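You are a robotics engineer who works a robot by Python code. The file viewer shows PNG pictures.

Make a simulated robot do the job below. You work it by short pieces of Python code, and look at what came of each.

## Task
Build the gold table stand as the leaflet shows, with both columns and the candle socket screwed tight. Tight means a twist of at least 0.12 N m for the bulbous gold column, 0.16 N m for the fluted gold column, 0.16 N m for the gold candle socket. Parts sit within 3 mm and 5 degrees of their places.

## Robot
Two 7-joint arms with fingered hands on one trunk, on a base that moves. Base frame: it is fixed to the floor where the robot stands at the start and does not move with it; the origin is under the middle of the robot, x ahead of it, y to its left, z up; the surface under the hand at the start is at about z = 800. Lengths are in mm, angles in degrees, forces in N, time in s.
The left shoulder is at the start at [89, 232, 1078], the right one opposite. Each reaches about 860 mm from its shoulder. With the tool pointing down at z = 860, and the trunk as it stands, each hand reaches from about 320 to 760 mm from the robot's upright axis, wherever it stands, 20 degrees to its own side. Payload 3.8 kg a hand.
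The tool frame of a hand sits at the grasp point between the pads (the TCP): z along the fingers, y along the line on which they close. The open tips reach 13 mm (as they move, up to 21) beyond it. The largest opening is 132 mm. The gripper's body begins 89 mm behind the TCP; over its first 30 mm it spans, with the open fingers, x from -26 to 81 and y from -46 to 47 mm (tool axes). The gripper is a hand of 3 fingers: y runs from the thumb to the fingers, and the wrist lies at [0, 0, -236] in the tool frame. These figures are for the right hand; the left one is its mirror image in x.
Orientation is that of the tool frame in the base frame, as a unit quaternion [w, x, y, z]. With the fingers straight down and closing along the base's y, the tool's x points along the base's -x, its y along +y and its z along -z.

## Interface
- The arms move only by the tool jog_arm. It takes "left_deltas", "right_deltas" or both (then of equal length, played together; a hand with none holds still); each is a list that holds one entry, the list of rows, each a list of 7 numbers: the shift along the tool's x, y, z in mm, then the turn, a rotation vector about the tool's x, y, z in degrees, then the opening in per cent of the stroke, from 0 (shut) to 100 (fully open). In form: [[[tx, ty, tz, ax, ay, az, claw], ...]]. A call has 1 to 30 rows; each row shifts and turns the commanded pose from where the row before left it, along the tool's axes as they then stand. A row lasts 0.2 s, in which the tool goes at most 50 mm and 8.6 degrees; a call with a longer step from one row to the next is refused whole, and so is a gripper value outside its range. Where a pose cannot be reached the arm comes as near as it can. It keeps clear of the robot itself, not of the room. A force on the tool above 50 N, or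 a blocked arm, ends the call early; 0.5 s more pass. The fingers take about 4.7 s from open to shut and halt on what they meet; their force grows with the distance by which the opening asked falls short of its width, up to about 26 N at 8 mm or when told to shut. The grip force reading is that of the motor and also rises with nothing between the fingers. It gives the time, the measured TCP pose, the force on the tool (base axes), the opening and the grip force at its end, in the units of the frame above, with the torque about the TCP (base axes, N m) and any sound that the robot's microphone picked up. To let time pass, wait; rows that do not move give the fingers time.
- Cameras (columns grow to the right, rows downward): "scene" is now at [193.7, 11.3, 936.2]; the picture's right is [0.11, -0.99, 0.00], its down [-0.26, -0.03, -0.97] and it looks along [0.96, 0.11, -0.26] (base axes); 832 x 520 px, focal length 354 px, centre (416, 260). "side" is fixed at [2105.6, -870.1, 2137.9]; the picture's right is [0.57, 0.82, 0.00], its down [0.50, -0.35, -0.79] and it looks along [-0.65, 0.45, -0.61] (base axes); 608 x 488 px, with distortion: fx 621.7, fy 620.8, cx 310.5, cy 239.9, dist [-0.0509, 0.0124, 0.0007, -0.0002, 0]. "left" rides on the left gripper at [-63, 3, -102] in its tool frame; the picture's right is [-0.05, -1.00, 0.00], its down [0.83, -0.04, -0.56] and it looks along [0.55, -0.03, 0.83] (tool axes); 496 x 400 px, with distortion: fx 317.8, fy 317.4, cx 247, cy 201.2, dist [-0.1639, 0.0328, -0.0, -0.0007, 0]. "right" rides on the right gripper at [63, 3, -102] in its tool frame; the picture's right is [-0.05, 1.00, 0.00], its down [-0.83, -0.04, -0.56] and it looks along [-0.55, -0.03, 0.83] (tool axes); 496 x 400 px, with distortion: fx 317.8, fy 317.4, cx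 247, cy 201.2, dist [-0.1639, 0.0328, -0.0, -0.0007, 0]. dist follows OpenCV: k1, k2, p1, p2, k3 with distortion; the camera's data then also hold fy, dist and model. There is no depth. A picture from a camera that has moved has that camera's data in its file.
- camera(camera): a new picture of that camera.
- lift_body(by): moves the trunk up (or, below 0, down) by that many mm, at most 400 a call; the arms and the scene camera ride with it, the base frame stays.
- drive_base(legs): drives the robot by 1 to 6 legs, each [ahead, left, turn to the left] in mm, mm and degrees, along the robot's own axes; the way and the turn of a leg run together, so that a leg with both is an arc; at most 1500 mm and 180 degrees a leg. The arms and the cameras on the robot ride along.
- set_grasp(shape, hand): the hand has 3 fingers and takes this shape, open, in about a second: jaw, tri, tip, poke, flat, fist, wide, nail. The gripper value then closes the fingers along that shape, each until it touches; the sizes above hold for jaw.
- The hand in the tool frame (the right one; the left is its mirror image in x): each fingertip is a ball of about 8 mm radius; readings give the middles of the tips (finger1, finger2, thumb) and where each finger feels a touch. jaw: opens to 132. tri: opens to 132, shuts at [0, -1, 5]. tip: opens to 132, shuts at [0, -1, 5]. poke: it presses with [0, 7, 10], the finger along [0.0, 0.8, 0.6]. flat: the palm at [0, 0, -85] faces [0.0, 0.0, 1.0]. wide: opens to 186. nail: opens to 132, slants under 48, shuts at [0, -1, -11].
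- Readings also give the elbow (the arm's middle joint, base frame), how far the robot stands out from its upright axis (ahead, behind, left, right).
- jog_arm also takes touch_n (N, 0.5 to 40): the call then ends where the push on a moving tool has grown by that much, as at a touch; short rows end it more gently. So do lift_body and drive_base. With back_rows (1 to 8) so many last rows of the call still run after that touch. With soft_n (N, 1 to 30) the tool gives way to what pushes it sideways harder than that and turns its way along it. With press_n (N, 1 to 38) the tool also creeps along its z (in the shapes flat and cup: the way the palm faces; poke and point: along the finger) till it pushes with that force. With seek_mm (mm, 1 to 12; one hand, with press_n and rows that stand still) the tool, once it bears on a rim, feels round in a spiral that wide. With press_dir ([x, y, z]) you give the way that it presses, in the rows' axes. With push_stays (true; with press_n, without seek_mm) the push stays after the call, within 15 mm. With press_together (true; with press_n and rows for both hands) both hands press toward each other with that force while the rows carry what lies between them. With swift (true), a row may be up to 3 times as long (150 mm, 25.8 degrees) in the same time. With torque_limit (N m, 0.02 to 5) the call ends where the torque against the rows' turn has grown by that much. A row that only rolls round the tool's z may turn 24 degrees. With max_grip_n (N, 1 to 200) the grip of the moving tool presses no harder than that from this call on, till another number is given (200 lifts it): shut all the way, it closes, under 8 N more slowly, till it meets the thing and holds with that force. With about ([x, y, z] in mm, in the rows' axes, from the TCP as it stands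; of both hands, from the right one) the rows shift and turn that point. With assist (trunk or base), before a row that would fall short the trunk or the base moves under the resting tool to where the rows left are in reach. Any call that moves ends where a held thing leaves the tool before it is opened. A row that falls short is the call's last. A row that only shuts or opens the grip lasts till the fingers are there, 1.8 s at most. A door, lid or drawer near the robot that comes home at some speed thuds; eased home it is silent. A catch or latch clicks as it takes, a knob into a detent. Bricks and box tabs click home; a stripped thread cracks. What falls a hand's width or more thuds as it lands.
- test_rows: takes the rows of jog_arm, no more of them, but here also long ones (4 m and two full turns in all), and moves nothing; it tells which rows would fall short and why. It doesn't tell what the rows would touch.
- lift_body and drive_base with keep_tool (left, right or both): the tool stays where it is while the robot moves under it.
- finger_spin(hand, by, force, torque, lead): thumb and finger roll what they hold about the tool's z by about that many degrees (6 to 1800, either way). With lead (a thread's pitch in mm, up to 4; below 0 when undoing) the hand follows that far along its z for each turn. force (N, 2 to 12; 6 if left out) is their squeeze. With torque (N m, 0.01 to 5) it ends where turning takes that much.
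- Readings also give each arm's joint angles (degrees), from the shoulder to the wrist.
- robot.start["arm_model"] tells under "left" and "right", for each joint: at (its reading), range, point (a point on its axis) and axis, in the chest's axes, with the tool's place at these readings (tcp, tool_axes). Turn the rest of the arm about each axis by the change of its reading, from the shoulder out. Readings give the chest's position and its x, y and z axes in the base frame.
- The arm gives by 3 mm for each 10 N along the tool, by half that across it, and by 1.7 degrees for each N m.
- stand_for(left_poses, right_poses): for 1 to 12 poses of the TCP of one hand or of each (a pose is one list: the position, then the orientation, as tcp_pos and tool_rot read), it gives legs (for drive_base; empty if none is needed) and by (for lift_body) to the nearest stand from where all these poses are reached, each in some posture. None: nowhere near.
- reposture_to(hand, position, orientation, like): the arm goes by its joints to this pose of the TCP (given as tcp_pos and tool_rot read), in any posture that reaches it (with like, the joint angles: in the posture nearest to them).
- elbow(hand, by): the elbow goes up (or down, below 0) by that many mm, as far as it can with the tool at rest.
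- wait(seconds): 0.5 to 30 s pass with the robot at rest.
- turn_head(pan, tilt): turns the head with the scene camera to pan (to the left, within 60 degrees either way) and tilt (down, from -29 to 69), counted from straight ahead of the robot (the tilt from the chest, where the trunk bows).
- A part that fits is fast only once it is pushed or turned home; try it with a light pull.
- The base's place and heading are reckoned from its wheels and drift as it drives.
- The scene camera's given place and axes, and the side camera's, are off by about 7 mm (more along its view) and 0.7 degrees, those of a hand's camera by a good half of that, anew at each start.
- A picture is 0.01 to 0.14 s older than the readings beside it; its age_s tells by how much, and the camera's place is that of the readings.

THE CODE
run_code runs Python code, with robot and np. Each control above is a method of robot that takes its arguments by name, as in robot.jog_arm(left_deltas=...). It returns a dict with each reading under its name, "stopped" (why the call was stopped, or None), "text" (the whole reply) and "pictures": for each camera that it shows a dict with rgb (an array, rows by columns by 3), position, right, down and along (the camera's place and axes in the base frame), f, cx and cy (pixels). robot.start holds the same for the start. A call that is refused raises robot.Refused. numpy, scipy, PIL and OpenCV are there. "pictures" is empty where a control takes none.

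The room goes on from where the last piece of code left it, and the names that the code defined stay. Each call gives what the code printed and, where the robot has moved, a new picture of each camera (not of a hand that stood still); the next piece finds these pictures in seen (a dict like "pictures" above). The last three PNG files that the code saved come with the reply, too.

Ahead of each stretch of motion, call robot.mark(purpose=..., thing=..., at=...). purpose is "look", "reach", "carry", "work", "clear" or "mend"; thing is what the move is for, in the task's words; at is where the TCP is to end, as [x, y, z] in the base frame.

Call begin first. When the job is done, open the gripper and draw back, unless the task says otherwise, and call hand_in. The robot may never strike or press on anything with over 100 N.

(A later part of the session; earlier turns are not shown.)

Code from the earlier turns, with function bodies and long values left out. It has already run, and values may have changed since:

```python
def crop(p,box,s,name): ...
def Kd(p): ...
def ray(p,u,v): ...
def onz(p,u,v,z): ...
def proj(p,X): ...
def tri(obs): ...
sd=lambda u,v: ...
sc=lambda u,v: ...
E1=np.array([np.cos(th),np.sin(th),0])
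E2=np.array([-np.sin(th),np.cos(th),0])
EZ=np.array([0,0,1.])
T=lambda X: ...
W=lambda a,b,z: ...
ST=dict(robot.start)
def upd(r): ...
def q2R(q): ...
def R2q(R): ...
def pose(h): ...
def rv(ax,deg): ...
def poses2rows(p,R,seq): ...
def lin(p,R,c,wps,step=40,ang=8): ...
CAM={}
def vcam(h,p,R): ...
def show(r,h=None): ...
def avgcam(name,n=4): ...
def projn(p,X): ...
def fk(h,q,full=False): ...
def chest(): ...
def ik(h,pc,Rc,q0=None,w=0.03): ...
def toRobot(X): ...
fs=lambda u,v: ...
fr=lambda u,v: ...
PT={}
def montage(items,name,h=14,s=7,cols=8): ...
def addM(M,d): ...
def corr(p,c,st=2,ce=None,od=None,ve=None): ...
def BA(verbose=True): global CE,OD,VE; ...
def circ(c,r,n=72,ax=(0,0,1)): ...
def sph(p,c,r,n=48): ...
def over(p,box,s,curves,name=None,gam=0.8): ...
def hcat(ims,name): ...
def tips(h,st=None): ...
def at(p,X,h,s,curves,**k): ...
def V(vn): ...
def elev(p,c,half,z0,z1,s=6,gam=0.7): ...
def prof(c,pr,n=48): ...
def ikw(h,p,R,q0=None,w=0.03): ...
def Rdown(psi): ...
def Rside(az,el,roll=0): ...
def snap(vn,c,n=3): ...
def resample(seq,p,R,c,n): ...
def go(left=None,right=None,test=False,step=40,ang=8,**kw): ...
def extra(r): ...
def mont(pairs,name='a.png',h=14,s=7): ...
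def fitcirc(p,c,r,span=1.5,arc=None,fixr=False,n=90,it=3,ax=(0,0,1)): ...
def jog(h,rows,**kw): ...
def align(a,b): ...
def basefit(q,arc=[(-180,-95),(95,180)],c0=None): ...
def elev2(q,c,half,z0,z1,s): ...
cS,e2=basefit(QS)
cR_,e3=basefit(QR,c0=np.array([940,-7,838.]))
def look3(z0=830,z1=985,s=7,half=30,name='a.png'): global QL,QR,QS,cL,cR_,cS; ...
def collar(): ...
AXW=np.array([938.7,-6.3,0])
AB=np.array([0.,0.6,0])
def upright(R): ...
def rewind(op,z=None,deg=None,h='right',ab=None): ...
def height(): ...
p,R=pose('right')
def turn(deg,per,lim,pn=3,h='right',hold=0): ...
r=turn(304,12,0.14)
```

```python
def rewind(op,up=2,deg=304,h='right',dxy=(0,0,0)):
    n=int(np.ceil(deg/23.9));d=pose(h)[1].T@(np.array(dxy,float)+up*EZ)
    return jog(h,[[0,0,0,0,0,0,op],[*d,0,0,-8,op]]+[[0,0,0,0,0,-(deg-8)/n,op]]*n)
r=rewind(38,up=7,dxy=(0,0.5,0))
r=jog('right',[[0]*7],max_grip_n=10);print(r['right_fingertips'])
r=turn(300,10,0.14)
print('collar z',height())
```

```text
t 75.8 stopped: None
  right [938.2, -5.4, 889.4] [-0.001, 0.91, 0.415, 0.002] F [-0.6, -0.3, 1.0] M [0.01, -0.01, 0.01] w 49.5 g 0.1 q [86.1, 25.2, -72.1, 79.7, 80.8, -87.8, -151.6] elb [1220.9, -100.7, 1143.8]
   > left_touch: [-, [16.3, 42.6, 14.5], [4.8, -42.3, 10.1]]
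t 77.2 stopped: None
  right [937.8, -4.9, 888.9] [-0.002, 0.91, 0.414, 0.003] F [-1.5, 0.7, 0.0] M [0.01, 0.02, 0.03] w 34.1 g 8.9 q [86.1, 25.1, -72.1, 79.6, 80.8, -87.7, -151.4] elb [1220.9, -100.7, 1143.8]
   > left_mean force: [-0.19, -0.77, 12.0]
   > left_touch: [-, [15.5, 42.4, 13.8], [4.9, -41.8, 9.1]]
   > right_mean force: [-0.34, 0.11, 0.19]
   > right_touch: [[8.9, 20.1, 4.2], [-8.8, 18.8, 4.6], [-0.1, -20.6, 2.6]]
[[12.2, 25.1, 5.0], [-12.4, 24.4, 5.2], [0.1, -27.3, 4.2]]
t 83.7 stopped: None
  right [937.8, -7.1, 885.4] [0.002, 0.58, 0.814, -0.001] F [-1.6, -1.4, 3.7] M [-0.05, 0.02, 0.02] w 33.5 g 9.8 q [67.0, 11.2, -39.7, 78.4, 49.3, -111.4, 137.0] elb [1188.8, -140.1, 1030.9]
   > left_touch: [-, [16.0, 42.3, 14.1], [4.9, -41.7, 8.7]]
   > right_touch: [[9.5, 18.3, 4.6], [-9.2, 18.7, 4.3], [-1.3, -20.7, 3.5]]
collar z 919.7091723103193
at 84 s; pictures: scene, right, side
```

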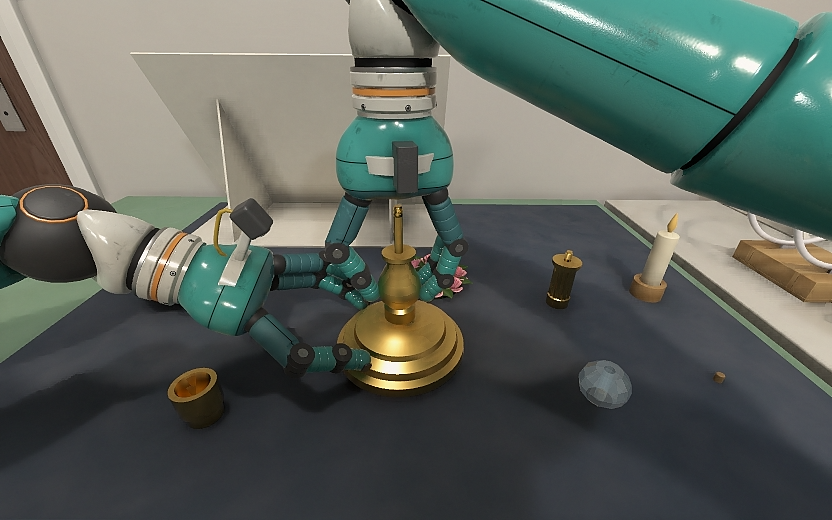

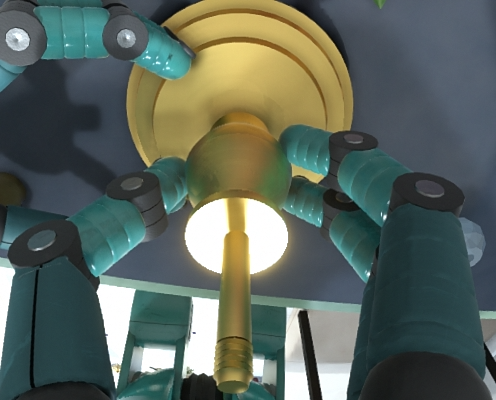

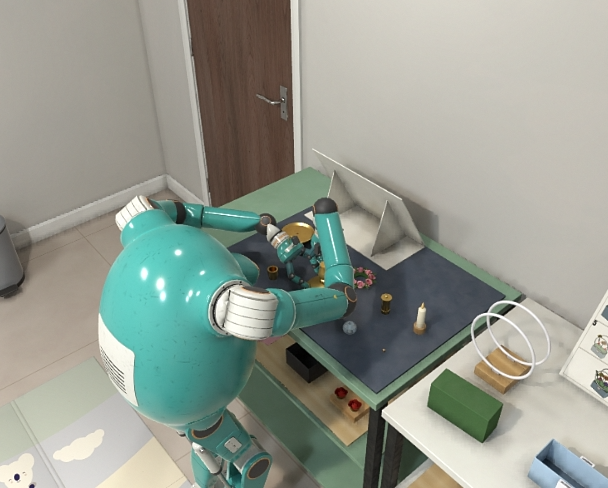

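```python
r=rewind(38,up=3,deg=300)
r=jog('right',[[0]*7],max_grip_n=10);print(r['right_fingertips'])
r=turn(300,10,0.14)
print('collar z',height())
```

```text
t 88.0 stopped: None
  right [939.2, -5.3, 887.9] [0.0, 0.91, 0.416, 0.002] F [0.8, 0.9, 0.0] M [-0.02, 0.0, 0.01] w 49.0 g 0.0 q [86.4, 25.3, -72.4, 79.5, 81.3, -87.5, -151.8] elb [1220.3, -103.8, 1141.3]
   > left_touch: [-, [15.9, 41.6, 14.2], [5.0, -40.4, 9.0]]
t 89.3 stopped: None
  right [938.8, -5.2, 887.5] [0.0, 0.91, 0.415, 0.002] F [-1.1, 2.2, -0.4] M [0.06, 0.02, 0.03] w 33.1 g 10.6 q [86.4, 25.3, -72.4, 79.4, 81.2, -87.5, -151.7] elb [1220.3, -103.8, 1141.3]
   > left_mean force: [0.13, -0.19, 11.83]
   > left_touch: [-, [16.4, 42.4, 13.9], [5.3, -42.5, 8.6]]
   > right_mean force: [-0.31, 0.88, 0.45]
   > right_touch: [[7.9, 19.8, 4.7], [-10.8, 20.1, 5.6], [-0.2, -20.0, 5.2]]
[[11.9, 24.6, 5.5], [-11.8, 25.4, 4.7], [0.0, -25.8, 4.2]]
t 94.5 stopped: stopped in row 23 (right hand): the torque grew by the amount asked; the commanded pose is now the measured one
  right [941.0, -6.3, 884.4] [0.003, -0.101, 0.995, -0.003] F [0.2, -2.0, -0.4] M [0.02, -0.03, -0.16] w 32.6 g 10.1 q [74.0, 18.5, -52.8, 78.8, 63.8, -102.4, 60.7] elb [1208.3, -119.8, 1072.6]
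   > left_touch: [-, [15.8, 42.4, 13.8], [4.8, -40.9, 9.0]]
   > right_touch: [[8.4, 18.7, 4.3], [-8.9, 18.9, 4.2], [1.0, -20.0, 3.3]]
   > stopped in row 23 (right hand): the torque grew by the amount asked; the commanded pose is now the measured one
collar z 924.5507688187333
at 94 s; pictures: scene, right, side
```

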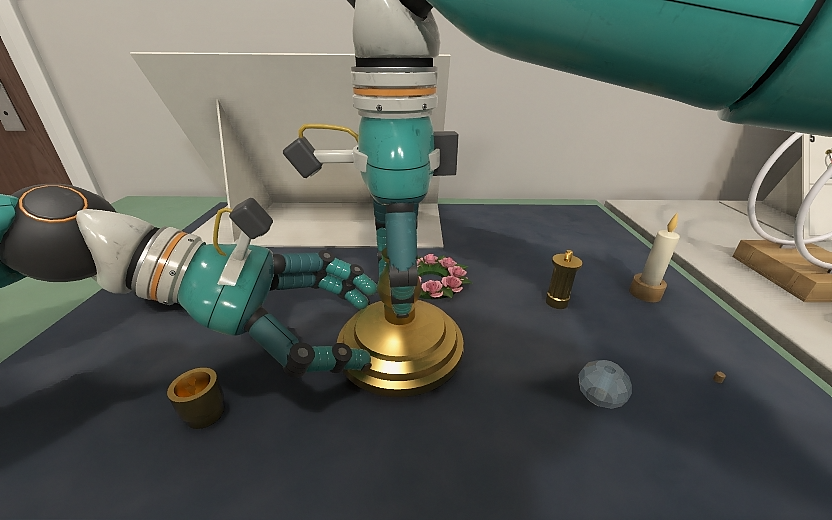

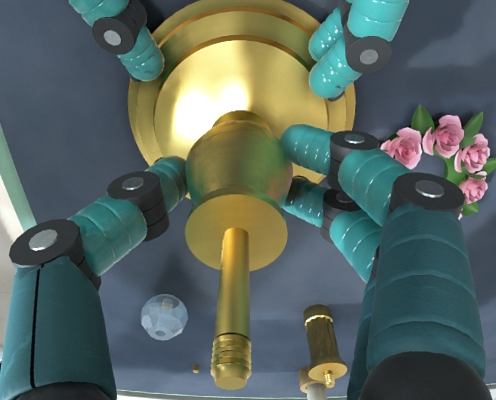

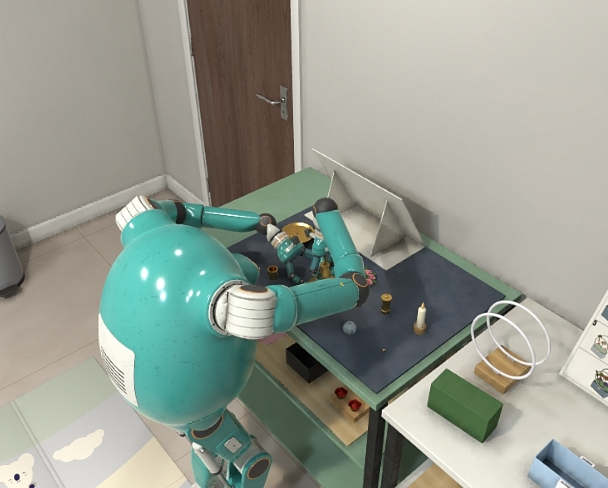

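```python
def yaw(h='right'):
    R=pose(h)[1];return np.degrees(np.arctan2(R[:,0]@-E1,R[:,0]@-E2))
def mz(h='right',n=4):
    v=[]
    for i in range(n):
        r=robot.camera(camera='side');v.append(r.get(h+'_moment'))
    return v
print(mz(),yaw())
r=jog('right',[[0,0,0,0,0,1.5,0]]*5);print(yaw(),mz(),r['left_moment'])
```

```text
[None, None, None, None] 84.60678863496008
t 95.8 stopped: None
  right [940.9, -6.5, 884.2] [0.004, -0.041, 0.999, -0.005] F [1.6, -1.5, -0.1] M [-0.01, 0.02, 0.23] w 32.6 g 9.1 q [73.5, 17.9, -51.8, 78.5, 63.0, -103.2, 67.2] elb [1207.0, -121.0, 1069.9]
   > left_touch: [-, [16.1, 41.8, 14.0], [5.2, -42.0, 8.9]]
   > right_touch: [[9.5, 20.3, 4.2], [-8.7, 18.8, 4.0], [0.6, -20.1, 2.9]]
91.49743840575853 [None, None, None, None] [0.05, -0.03, -0.08]
at 96 s; pictures: scene, right, side
```

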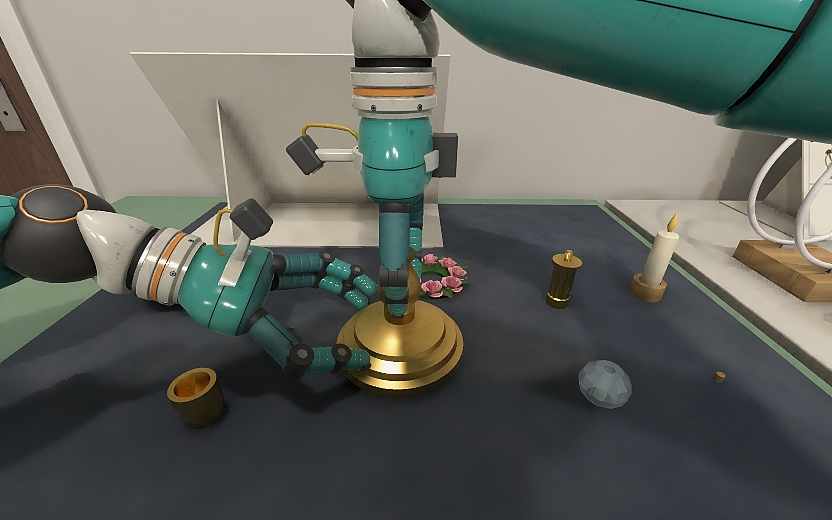

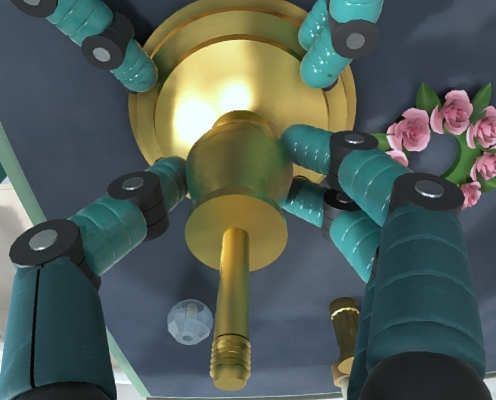

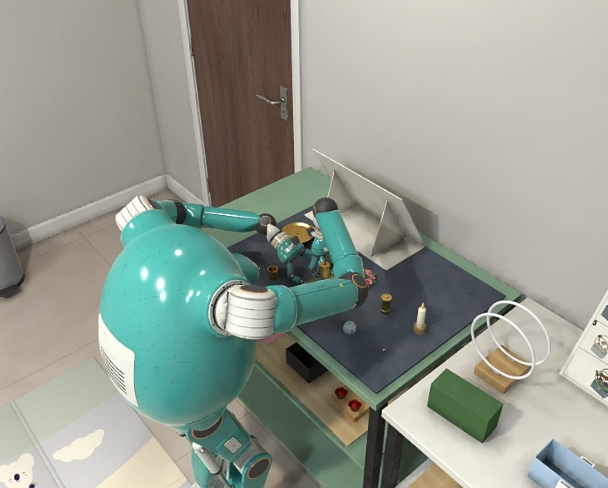

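```python
AXW=np.array([938.7,-6.2,0])
p,R=pose('right');robot.mark(purpose='clear',thing='bulbous gold column',at=[p[0],p[1],990])
r=jog('right',[[0,0,0,0,0,0,41]])
Rg=Rdown(15);pb=np.r_[PT['ball'][:2],870]
w=[(np.r_[p[:2],988],R,41,35),(np.r_[p[:2],1000]+35*E1-10*E2,Rdown(80),42),(pb+[0,0,65]-25*E1,Rdown(35),43),(pb,Rg,43,30)]
go(right=w,test=True)
robot.mark(purpose='reach',thing='glass ball',at=np.r_[PT['ball'][:2],828].tolist())
r=go(right=w)
QR=corr(avgcam('right',3),'right');QS=corr(avgcam('scene',3),'scene');print(height())
b=PT['ball']
hcat([at(QR,b,65,7,[sph(QR,b,20.5),circ(b+[0,0,17],4.5,16)]),elev(QS,basefit(QS)[0],30,830,975,6)],'a.png')
```

```text
t 97.0 stopped: None
  right [938.5, -6.1, 886.8] [0.004, -0.036, 0.999, -0.004] F [-1.0, 1.0, -1.1] M [-0.03, -0.01, 0.0] w 53.2 g 0.1 q [73.6, 17.8, -51.8, 78.3, 62.9, -103.2, 67.7] elb [1203.6, -117.4, 1069.4]
   > left_mean force: [-0.51, 0.03, 12.07]
   > left_touch: [-, [16.1, 41.6, 14.0], [5.3, -41.1, 9.1]]
   > right_mean force: [0.61, -0.71, -0.52]
14 every row is in reach
right fingertips at the last pose, as now bent (base frame): [[1087.0, -54.0, 864.0], [1092.0, -30.0, 864.0], [1159.0, -53.0, 863.0]]
t 100.2 stopped: None
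  right [1122.8, -48.6, 868.9] [-0.002, -0.652, 0.759, 0.001] F [-0.7, -0.3, -0.3] M [0.02, 0.01, 0.0] w 55.3 g 0.0 q [69.1, 55.3, -65.1, 111.3, 77.6, -87.3, -5.9] elb [1404.2, -149.4, 1123.6]
   > left_touch: [-, [15.7, 42.1, 14.1], [4.7, -41.3, 7.7]]
918.8245203734584
at 100 s; pictures: scene, right, side, a.png
```

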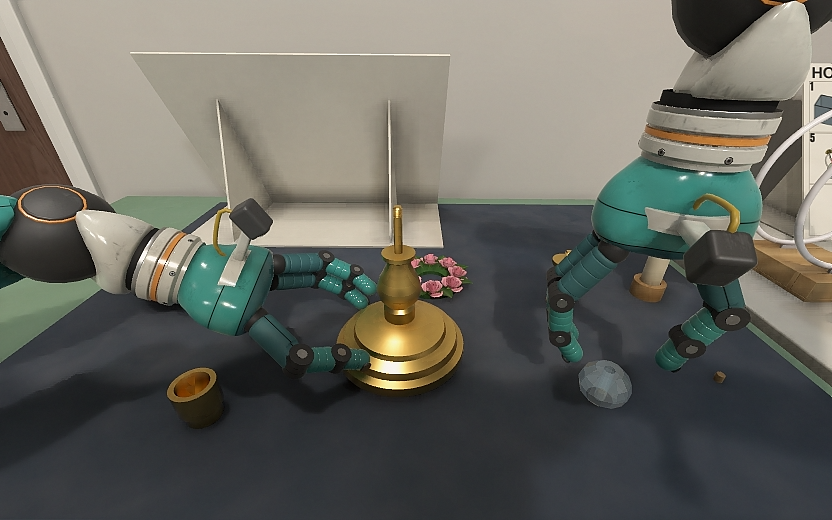

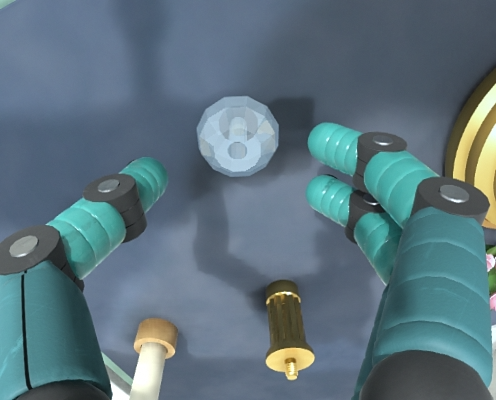

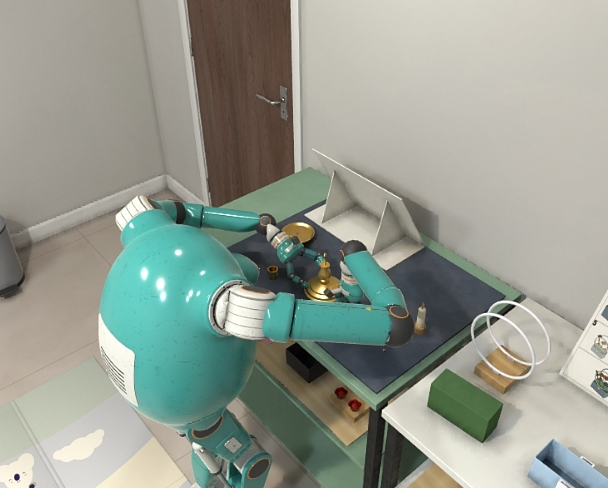

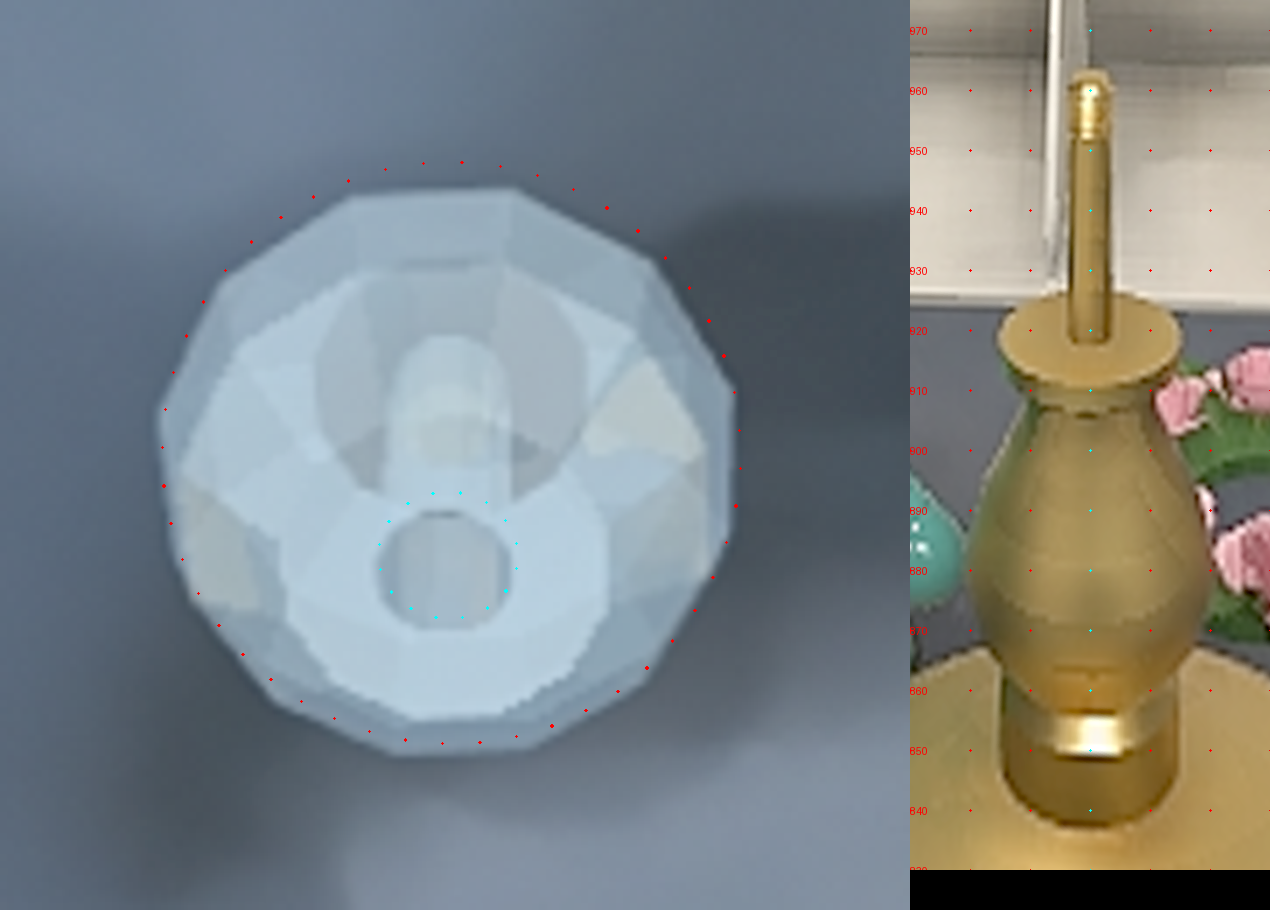

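```python
c,rr,e,_=fitcirc(QR,b+[0,0,17],4.4,span=2);p,R=pose('right');print(c,rr,e,R.T@(c-p))
d=R.T@(np.r_[c[:2],828]-p)
r=jog('right',[[d[0]*.8,d[1]-.5,20,0,0,0,41],[0,0,14,0,0,0,39],[0,0,d[2]-34,0,0,0,38],[0]*7],max_grip_n=7);print(r['right_fingertips'])
QR=corr(avgcam('right',3),'right');p,R=pose('right')
c,rr,e,Pn=fitcirc(QR,c,4.4,span=2);print(c,rr,e,R.T@(c-p));BALL0=QR
over(QR,(150,100,330,260),7,[Pn],'a.png')
```

```text
[1123.4  -47.   841.4] 4.442281466158937 0.042641493728493796 [-1.7 -0.4 27.5]
t 102.7 stopped: None
  right [1123.9, -45.8, 826.6] [-0.002, -0.65, 0.76, 0.001] F [-0.5, -0.1, -1.0] M [0.0, -0.01, 0.01] w 32.6 g 6.9 q [66.4, 53.7, -68.6, 108.5, 73.6, -83.0, -6.8] elb [1403.4, -151.5, 1105.7]
   > left_touch: [-, [17.1, 42.3, 14.1], [4.9, -40.8, 7.8]]
   > right_touch: [[7.6, 18.7, 5.0], [-8.7, 19.8, 5.1], [-0.7, -18.7, 3.9]]
[[12.2, 24.0, 5.0], [-12.1, 23.8, 4.8], [-1.0, -24.3, 3.9]]
[1125.   -46.7  841.4] 4.528236378165015 0.04389650509684584 [  0.7  -1.2 -14.8]
at 103 s; pictures: scene, right, side, a.png
```

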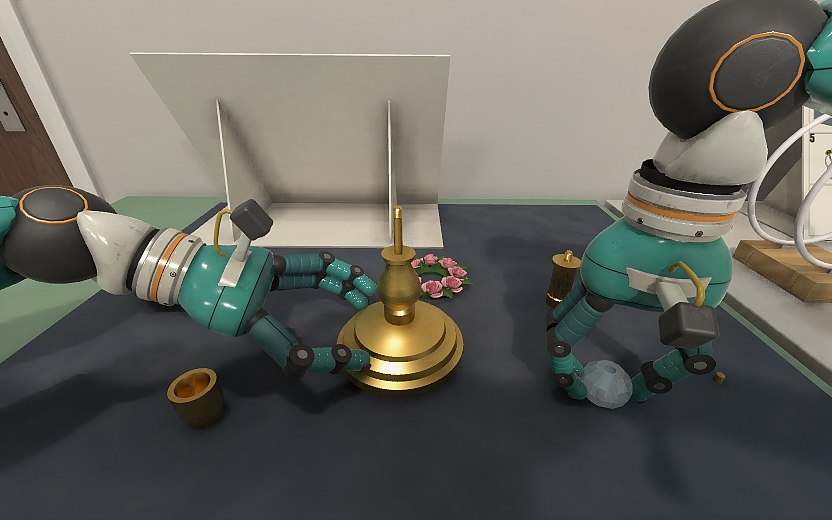

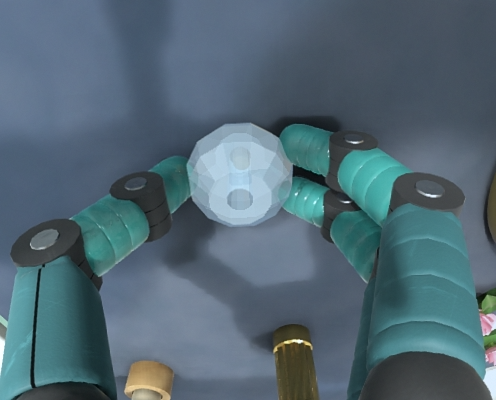

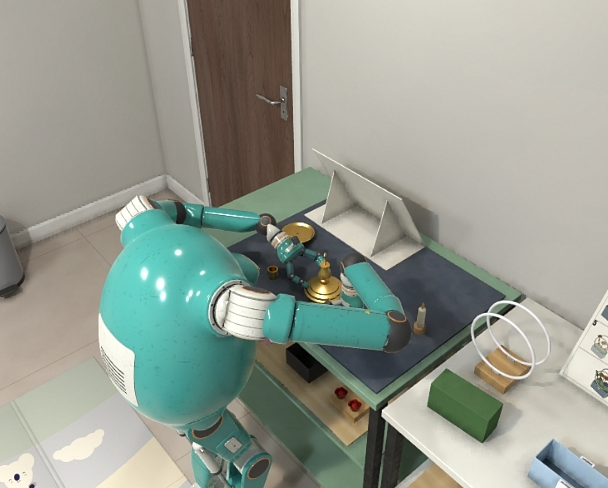

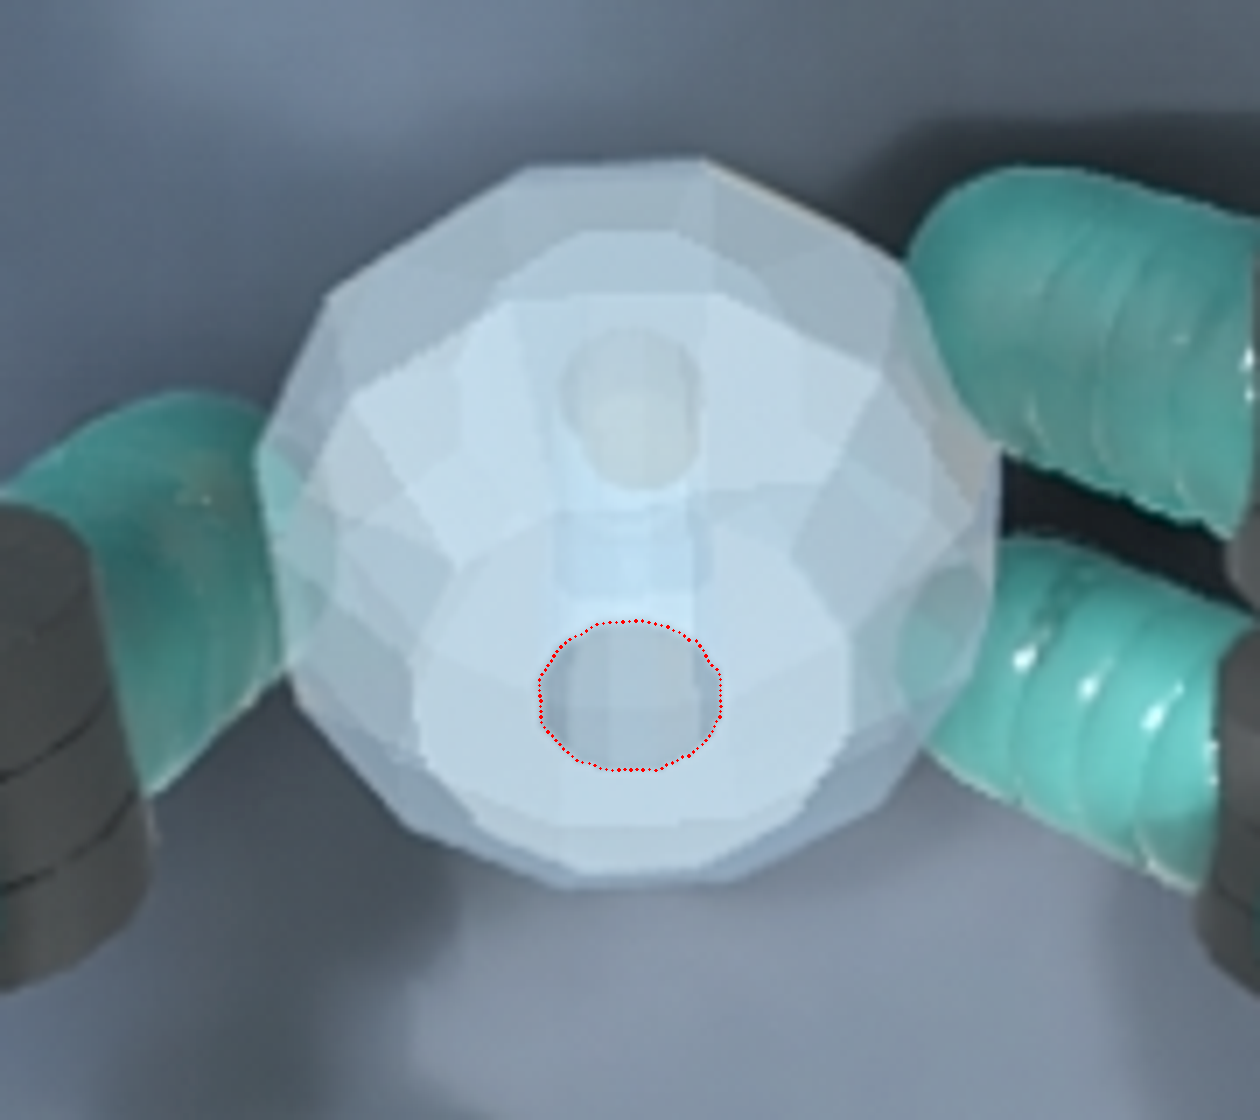

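```python
p,R=pose('right');Rg=Rdown(-50);ph=AXW+[0,0,989]
w=[(p+[0,0,16],R,0,8),(p+[-8,0,70],Rdown(5),0,30),(ph+E1*55+[0,-12,12],Rdown(-35),0,40),(ph+[0,0,10],Rg,0,30),(ph,Rg,0,10)]
robot.mark(purpose='carry',thing='glass ball',at=(AXW+[0,0,939]).tolist())
r=go(right=w);print(r['right_fingertips'])
look3(z0=900,z1=1015,s=9,half=28)
p,R=pose('right');c,rr,e,Pn=fitcirc(QR,p+R@[0.7,-1.2,-14.8],4.5,span=2);print(c,rr,e,R.T@(c-p))
over(QR,(150,70,330,240),7,[Pn,circ(np.r_[cR_[:2],962],3.1,16)],'b.png')
```

```text
t 105.7 stopped: None
  right [939.2, -10.5, 990.3] [-0.001, 0.957, -0.289, 0.0] F [-0.6, 0.9, -0.4] M [-0.02, -0.03, 0.02] w 32.7 g 7.1 q [92.8, 27.8, -64.5, 82.1, 86.9, -97.4, -67.4] elb [1222.6, -92.9, 1189.4]
   > left_touch: [-, [16.2, 43.1, 15.4], [4.9, -41.1, 9.2]]
   > right_touch: [[7.7, 18.7, 5.2], [-8.6, 18.7, 4.8], [-0.4, -17.8, 3.4]]
[[12.2, 24.0, 5.0], [-12.1, 23.8, 4.8], [-1.0, -24.3, 3.9]]
[937.9  -5.4 838. ] 0.05 [938.7  -5.1 838. ] 0.08 [937.3  -4.8 838. ] 0.05
[ 937.9  -11.4 1005.1] 4.445493066594315 0.06132379843138658 [ -0.6   1.4 -14.8]
at 106 s; pictures: scene, right, side, a.png, b.png
```

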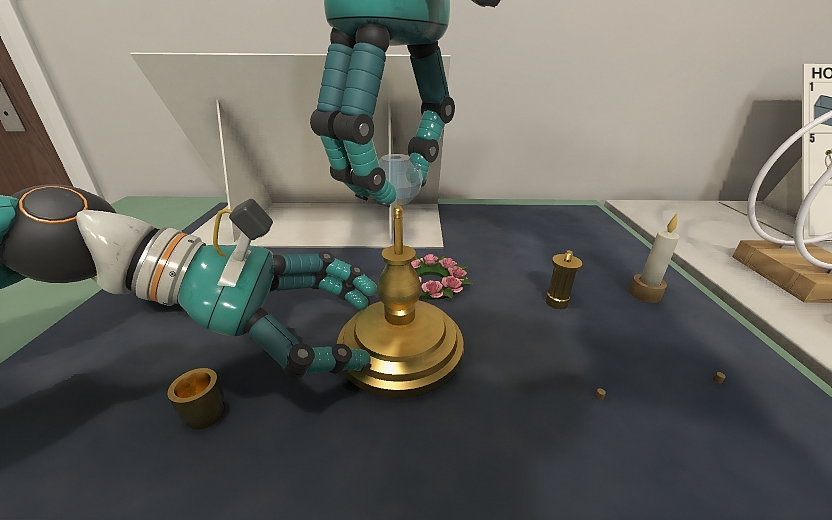

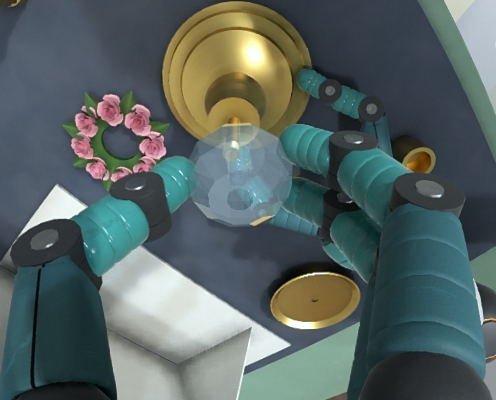

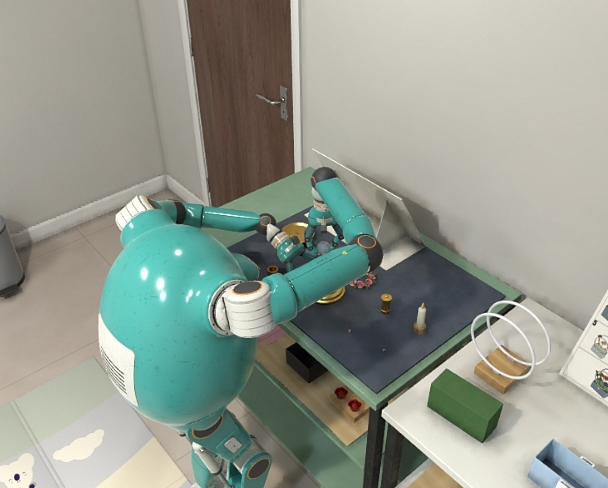

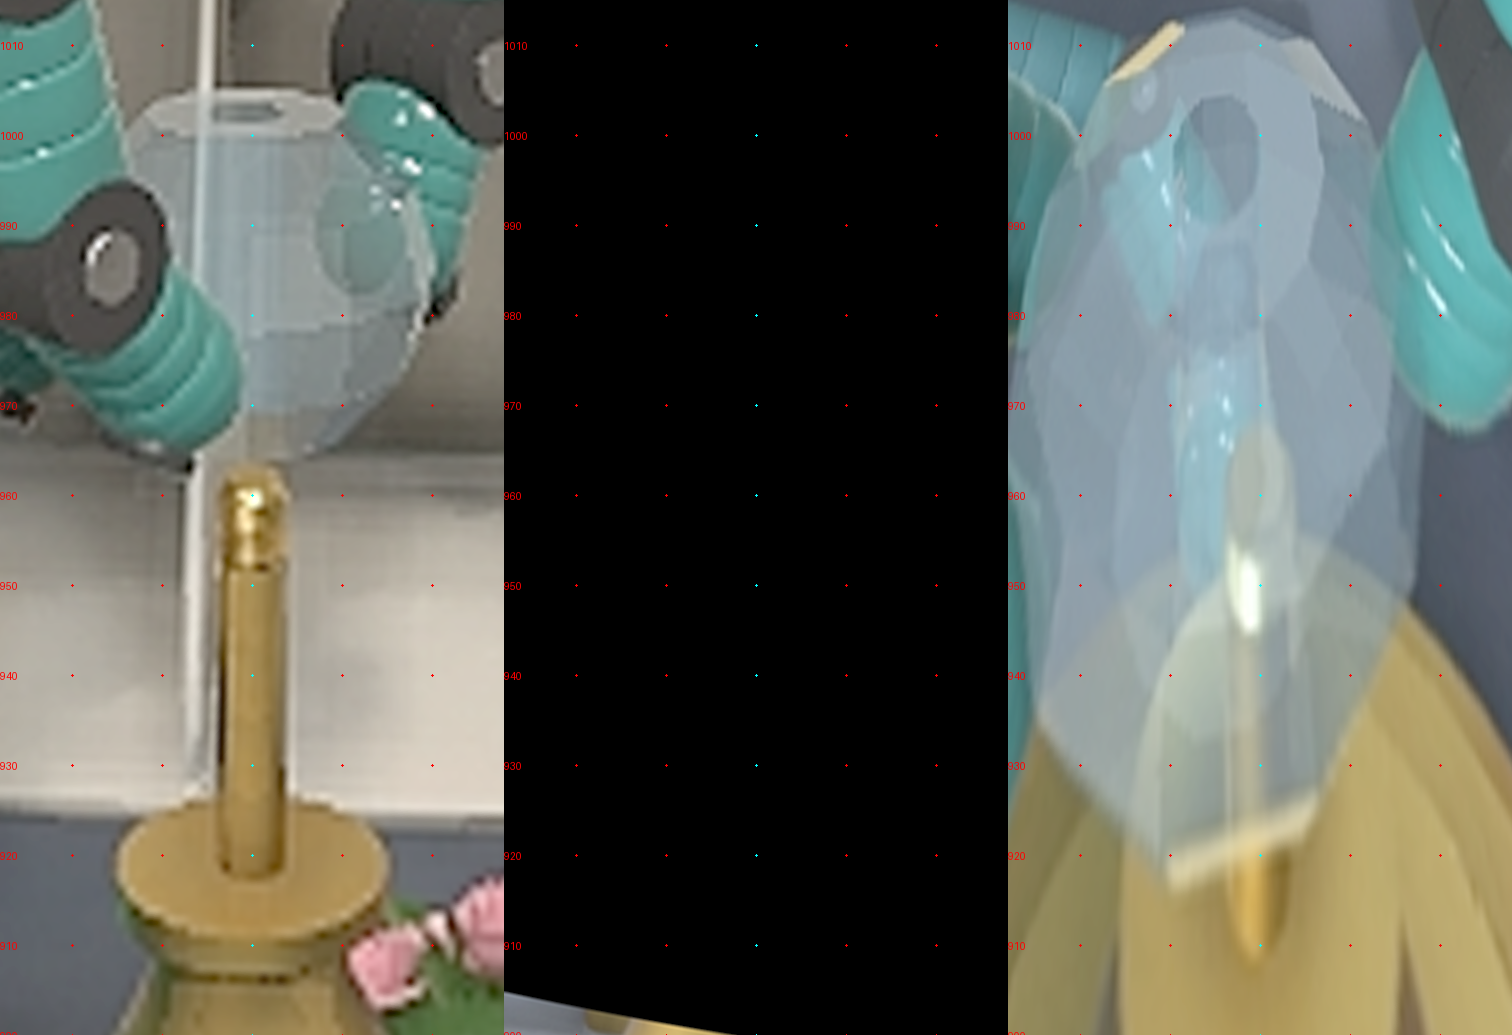

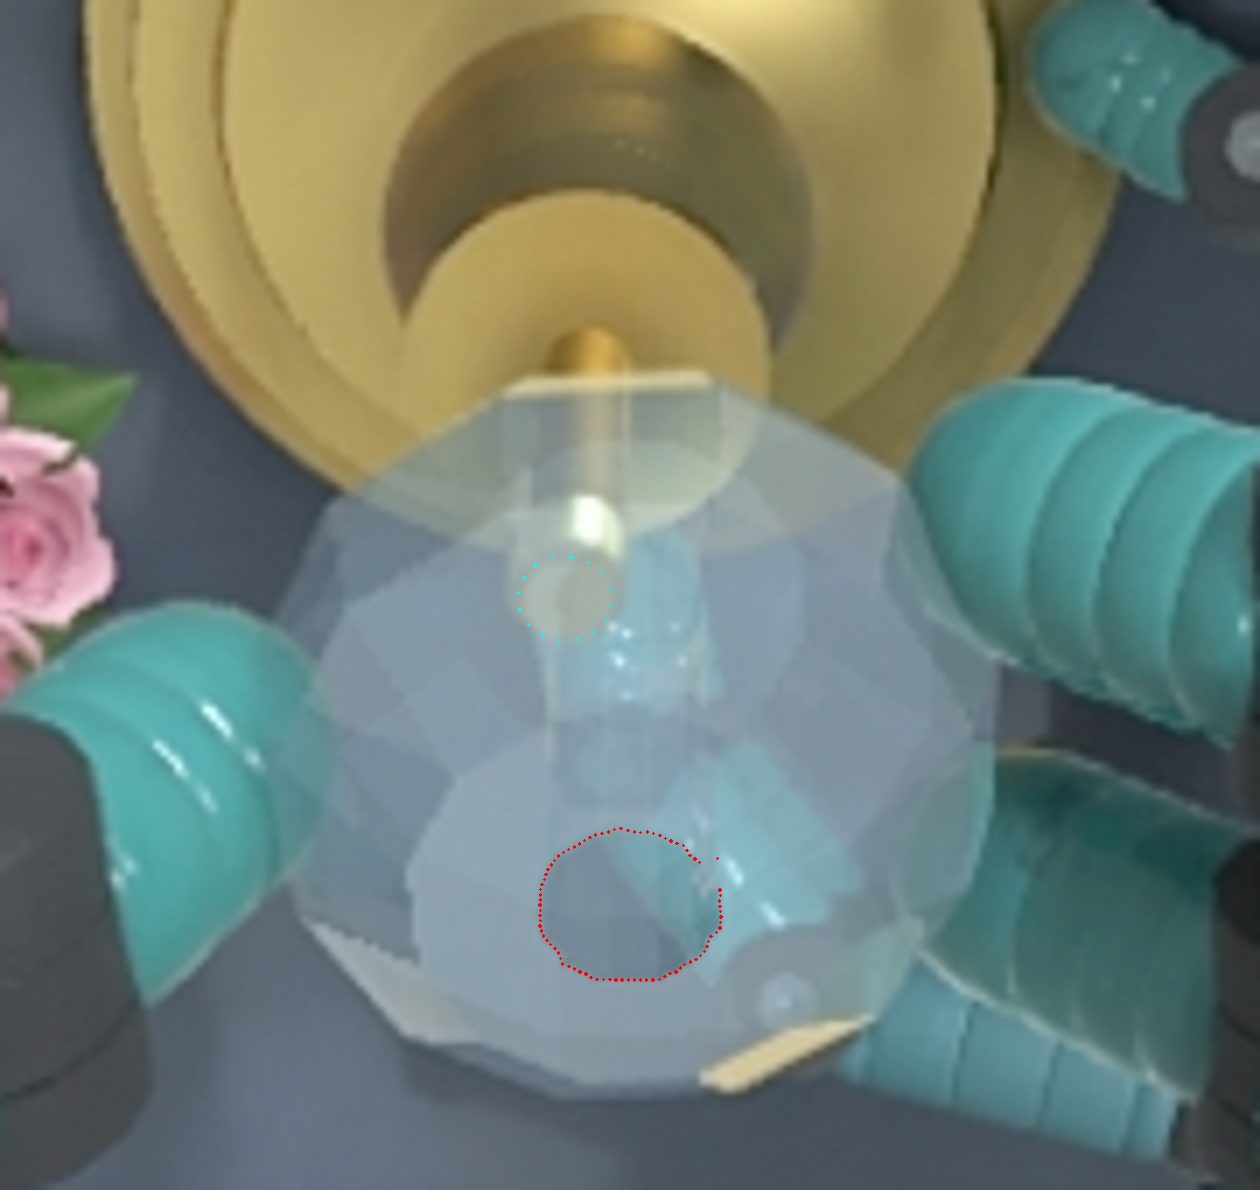

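```python
def camp(h,q):  # TCP pose implied by a raw picture's camera data
    A=np.array([q['right'],q['down'],q['along']]).T;R=A@CAM[h][1].T;return q['position']-R@CAM[h][0],R
print(CAM['right'][0],CAM['left'][0])
print(pose('right')[0],camp('right',seen['right'])[0],camp('right',avgcam('right',1))[0])
p,R=pose('right');d=R.T@(0.7*E1+5.2*E2-4*EZ)
r=jog('right',[[*(d/2),0,0,0,0]]*2)
print(pose('right')[0],[camp('right',v)[0] for k,v in r['pictures'].items() if k=='right'],camp('right',avgcam('right',1))[0])
def look2(z0,z1,s=9,half=28,name='a.png'):
    global QR,QS,cS,cR_
    QR=corr(avgcam('right',3),'right');QS=corr(avgcam('scene',3),'scene')
    cS,e2=basefit(QS);cR_,e3=basefit(QR,c0=np.array([938.5,-6,838.]));print(cS,round(e2,2),cR_,round(e3,2))
    hcat([elev(QS,cS,half,z0,z1,s),elev(QR,cR_,half,z0,z1,s)],name)
look2(920,1015,11)
```

```text
[  61.7    2.1 -101.9] [ -60.4    4.4 -101.8]
[939.2 -10.5 990.3] [939.1 -11.2 990.2] [939.1 -11.2 990.2]
t 106.4 stopped: None
  right [938.8, -2.9, 984.2] [0.0, 0.957, -0.289, -0.001] F [0.5, -0.3, -1.0] M [0.0, -0.01, 0.0] w 32.7 g 7.3 q [93.6, 27.9, -65.9, 80.8, 87.5, -96.2, -68.5] elb [1221.0, -95.2, 1193.8]
   > left_touch: [-, [16.0, 42.5, 14.7], [4.6, -41.3, 9.1]]
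   > right_touch: [[8.2, 19.2, 4.9], [-8.7, 17.7, 5.0], [-0.4, -17.6, 4.3]]
[938.8  -2.9 984.2] [] [940.7  -4.4 985.4]
[938.7  -5.2 838. ] 0.08 [938.8  -5.  838. ] 0.05
at 106 s; pictures: scene, right, side, a.png
```

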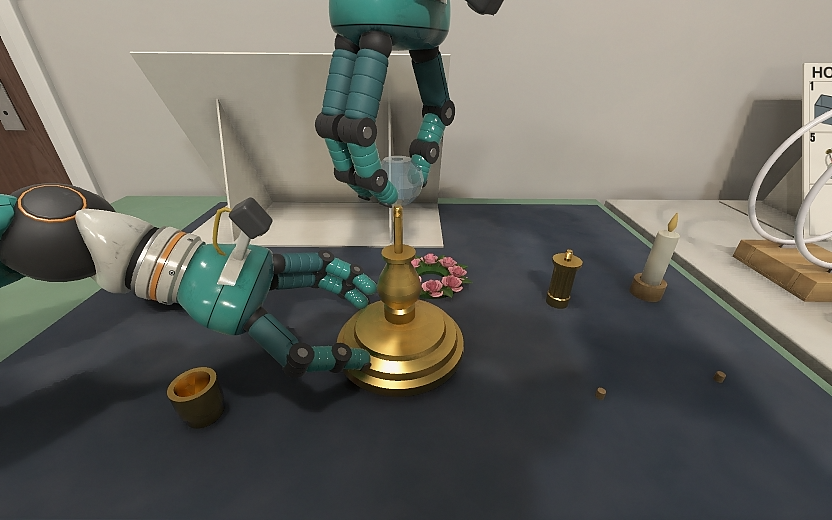

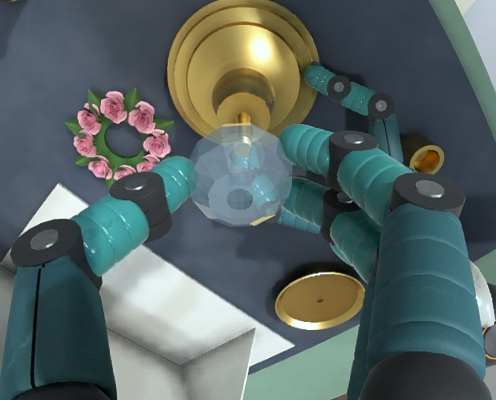

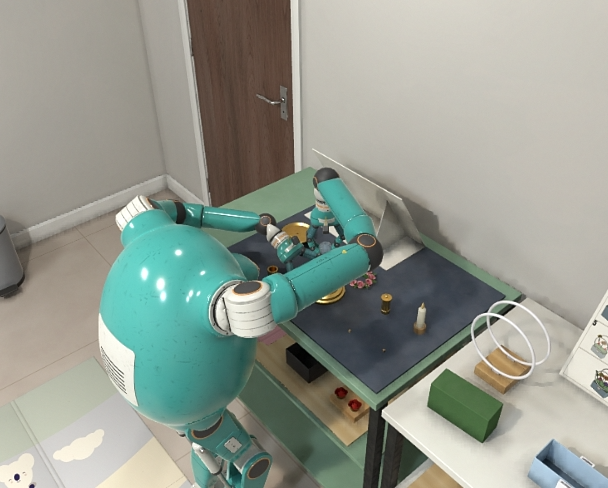

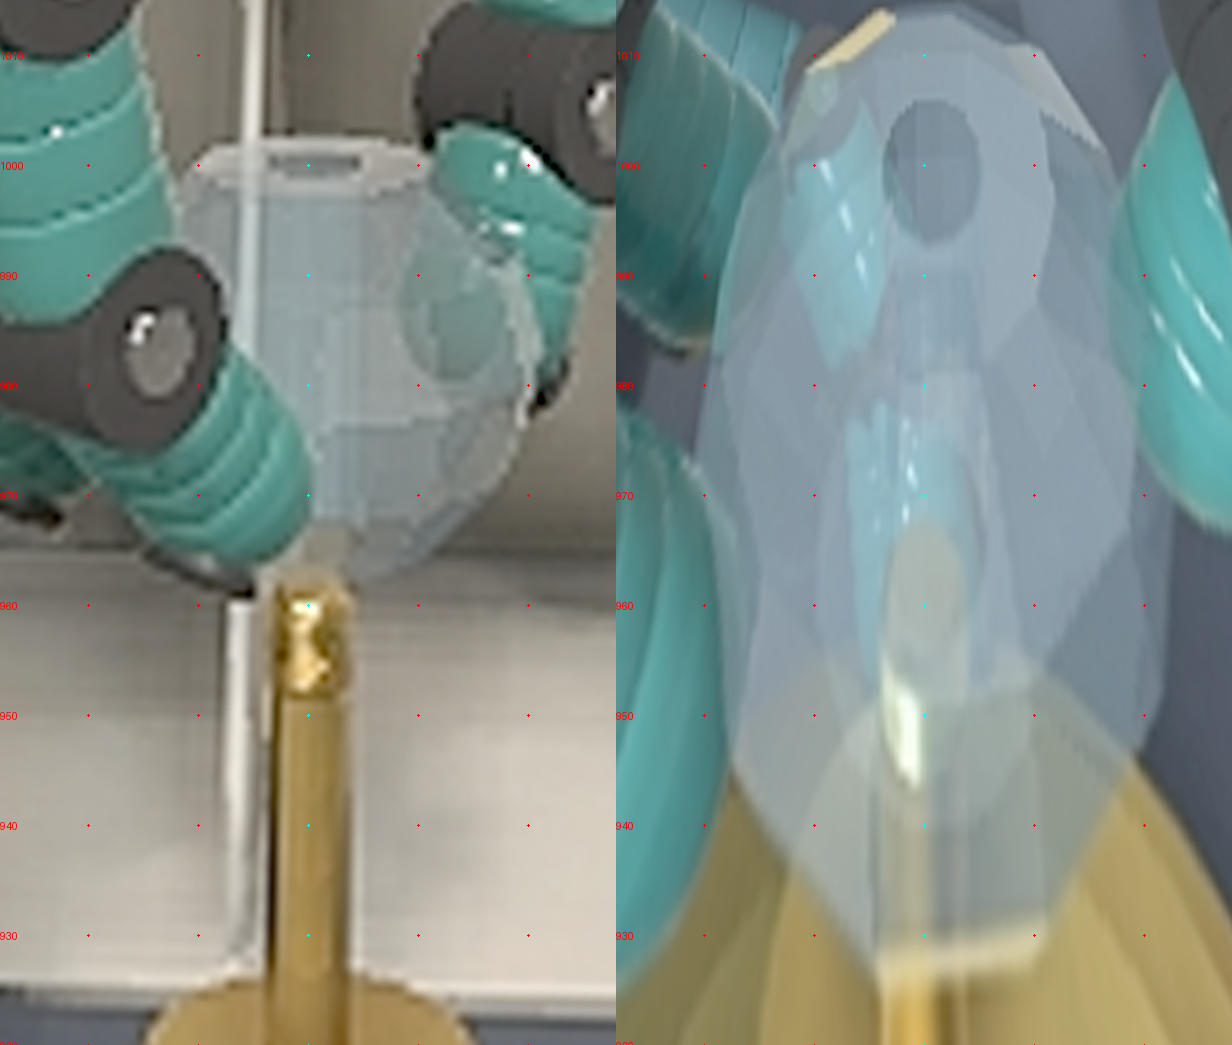

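```python
CAM['right']=(np.array([62.8,3,-102.]),CAM['right'][1]);CAM['left']=(np.array([-62.6,3.2,-102.]),CAM['left'][1])
def fix(h):
    p,R=camp(h,robot.camera(camera=h)['pictures'][h]);pr=np.array(ST[h+'_tcp_pos']);print('   cam-tcp',p,'read',pr);ST[h+'_tcp_pos']=(0.7*p+0.3*pr).tolist();return p
p,R=pose('right');d=R.T@(-0.5*E1-0.6*E2-1.5*EZ)
r=jog('right',[[*d,0,0,0,0]]+[[0,0,1.5,0,0,0,0]]*4+[[0,0,4,0,0,0,0]]*9+[[0,0,1.3,0,0,0,0]]*3,touch_n=3.5);fix('right')
look2(900,975,11)
```

```text
t 110.1 stopped: None
  right [938.8, -4.3, 938.6] [0.0, 0.957, -0.29, -0.001] F [0.2, -0.2, 0.0] M [0.03, 0.01, 0.04] w 32.8 g 6.5 q [89.5, 26.7, -68.0, 80.9, 83.8, -92.7, -68.6] elb [1224.6, -98.7, 1164.7]
   > left_touch: [-, [15.6, 42.6, 14.1], [5.0, -41.5, 8.8]]
   > right_touch: [[8.1, 19.1, 5.6], [-8.6, 18.1, 6.1], [-1.5, -17.8, 3.8]]
   cam-tcp [939.5  -4.4 939.3] read [938.8  -4.3 938.6]
[938.7  -5.1 838. ] 0.08 [938.4  -5.4 838. ] 0.09
at 110 s; pictures: scene, right, side, a.png
```

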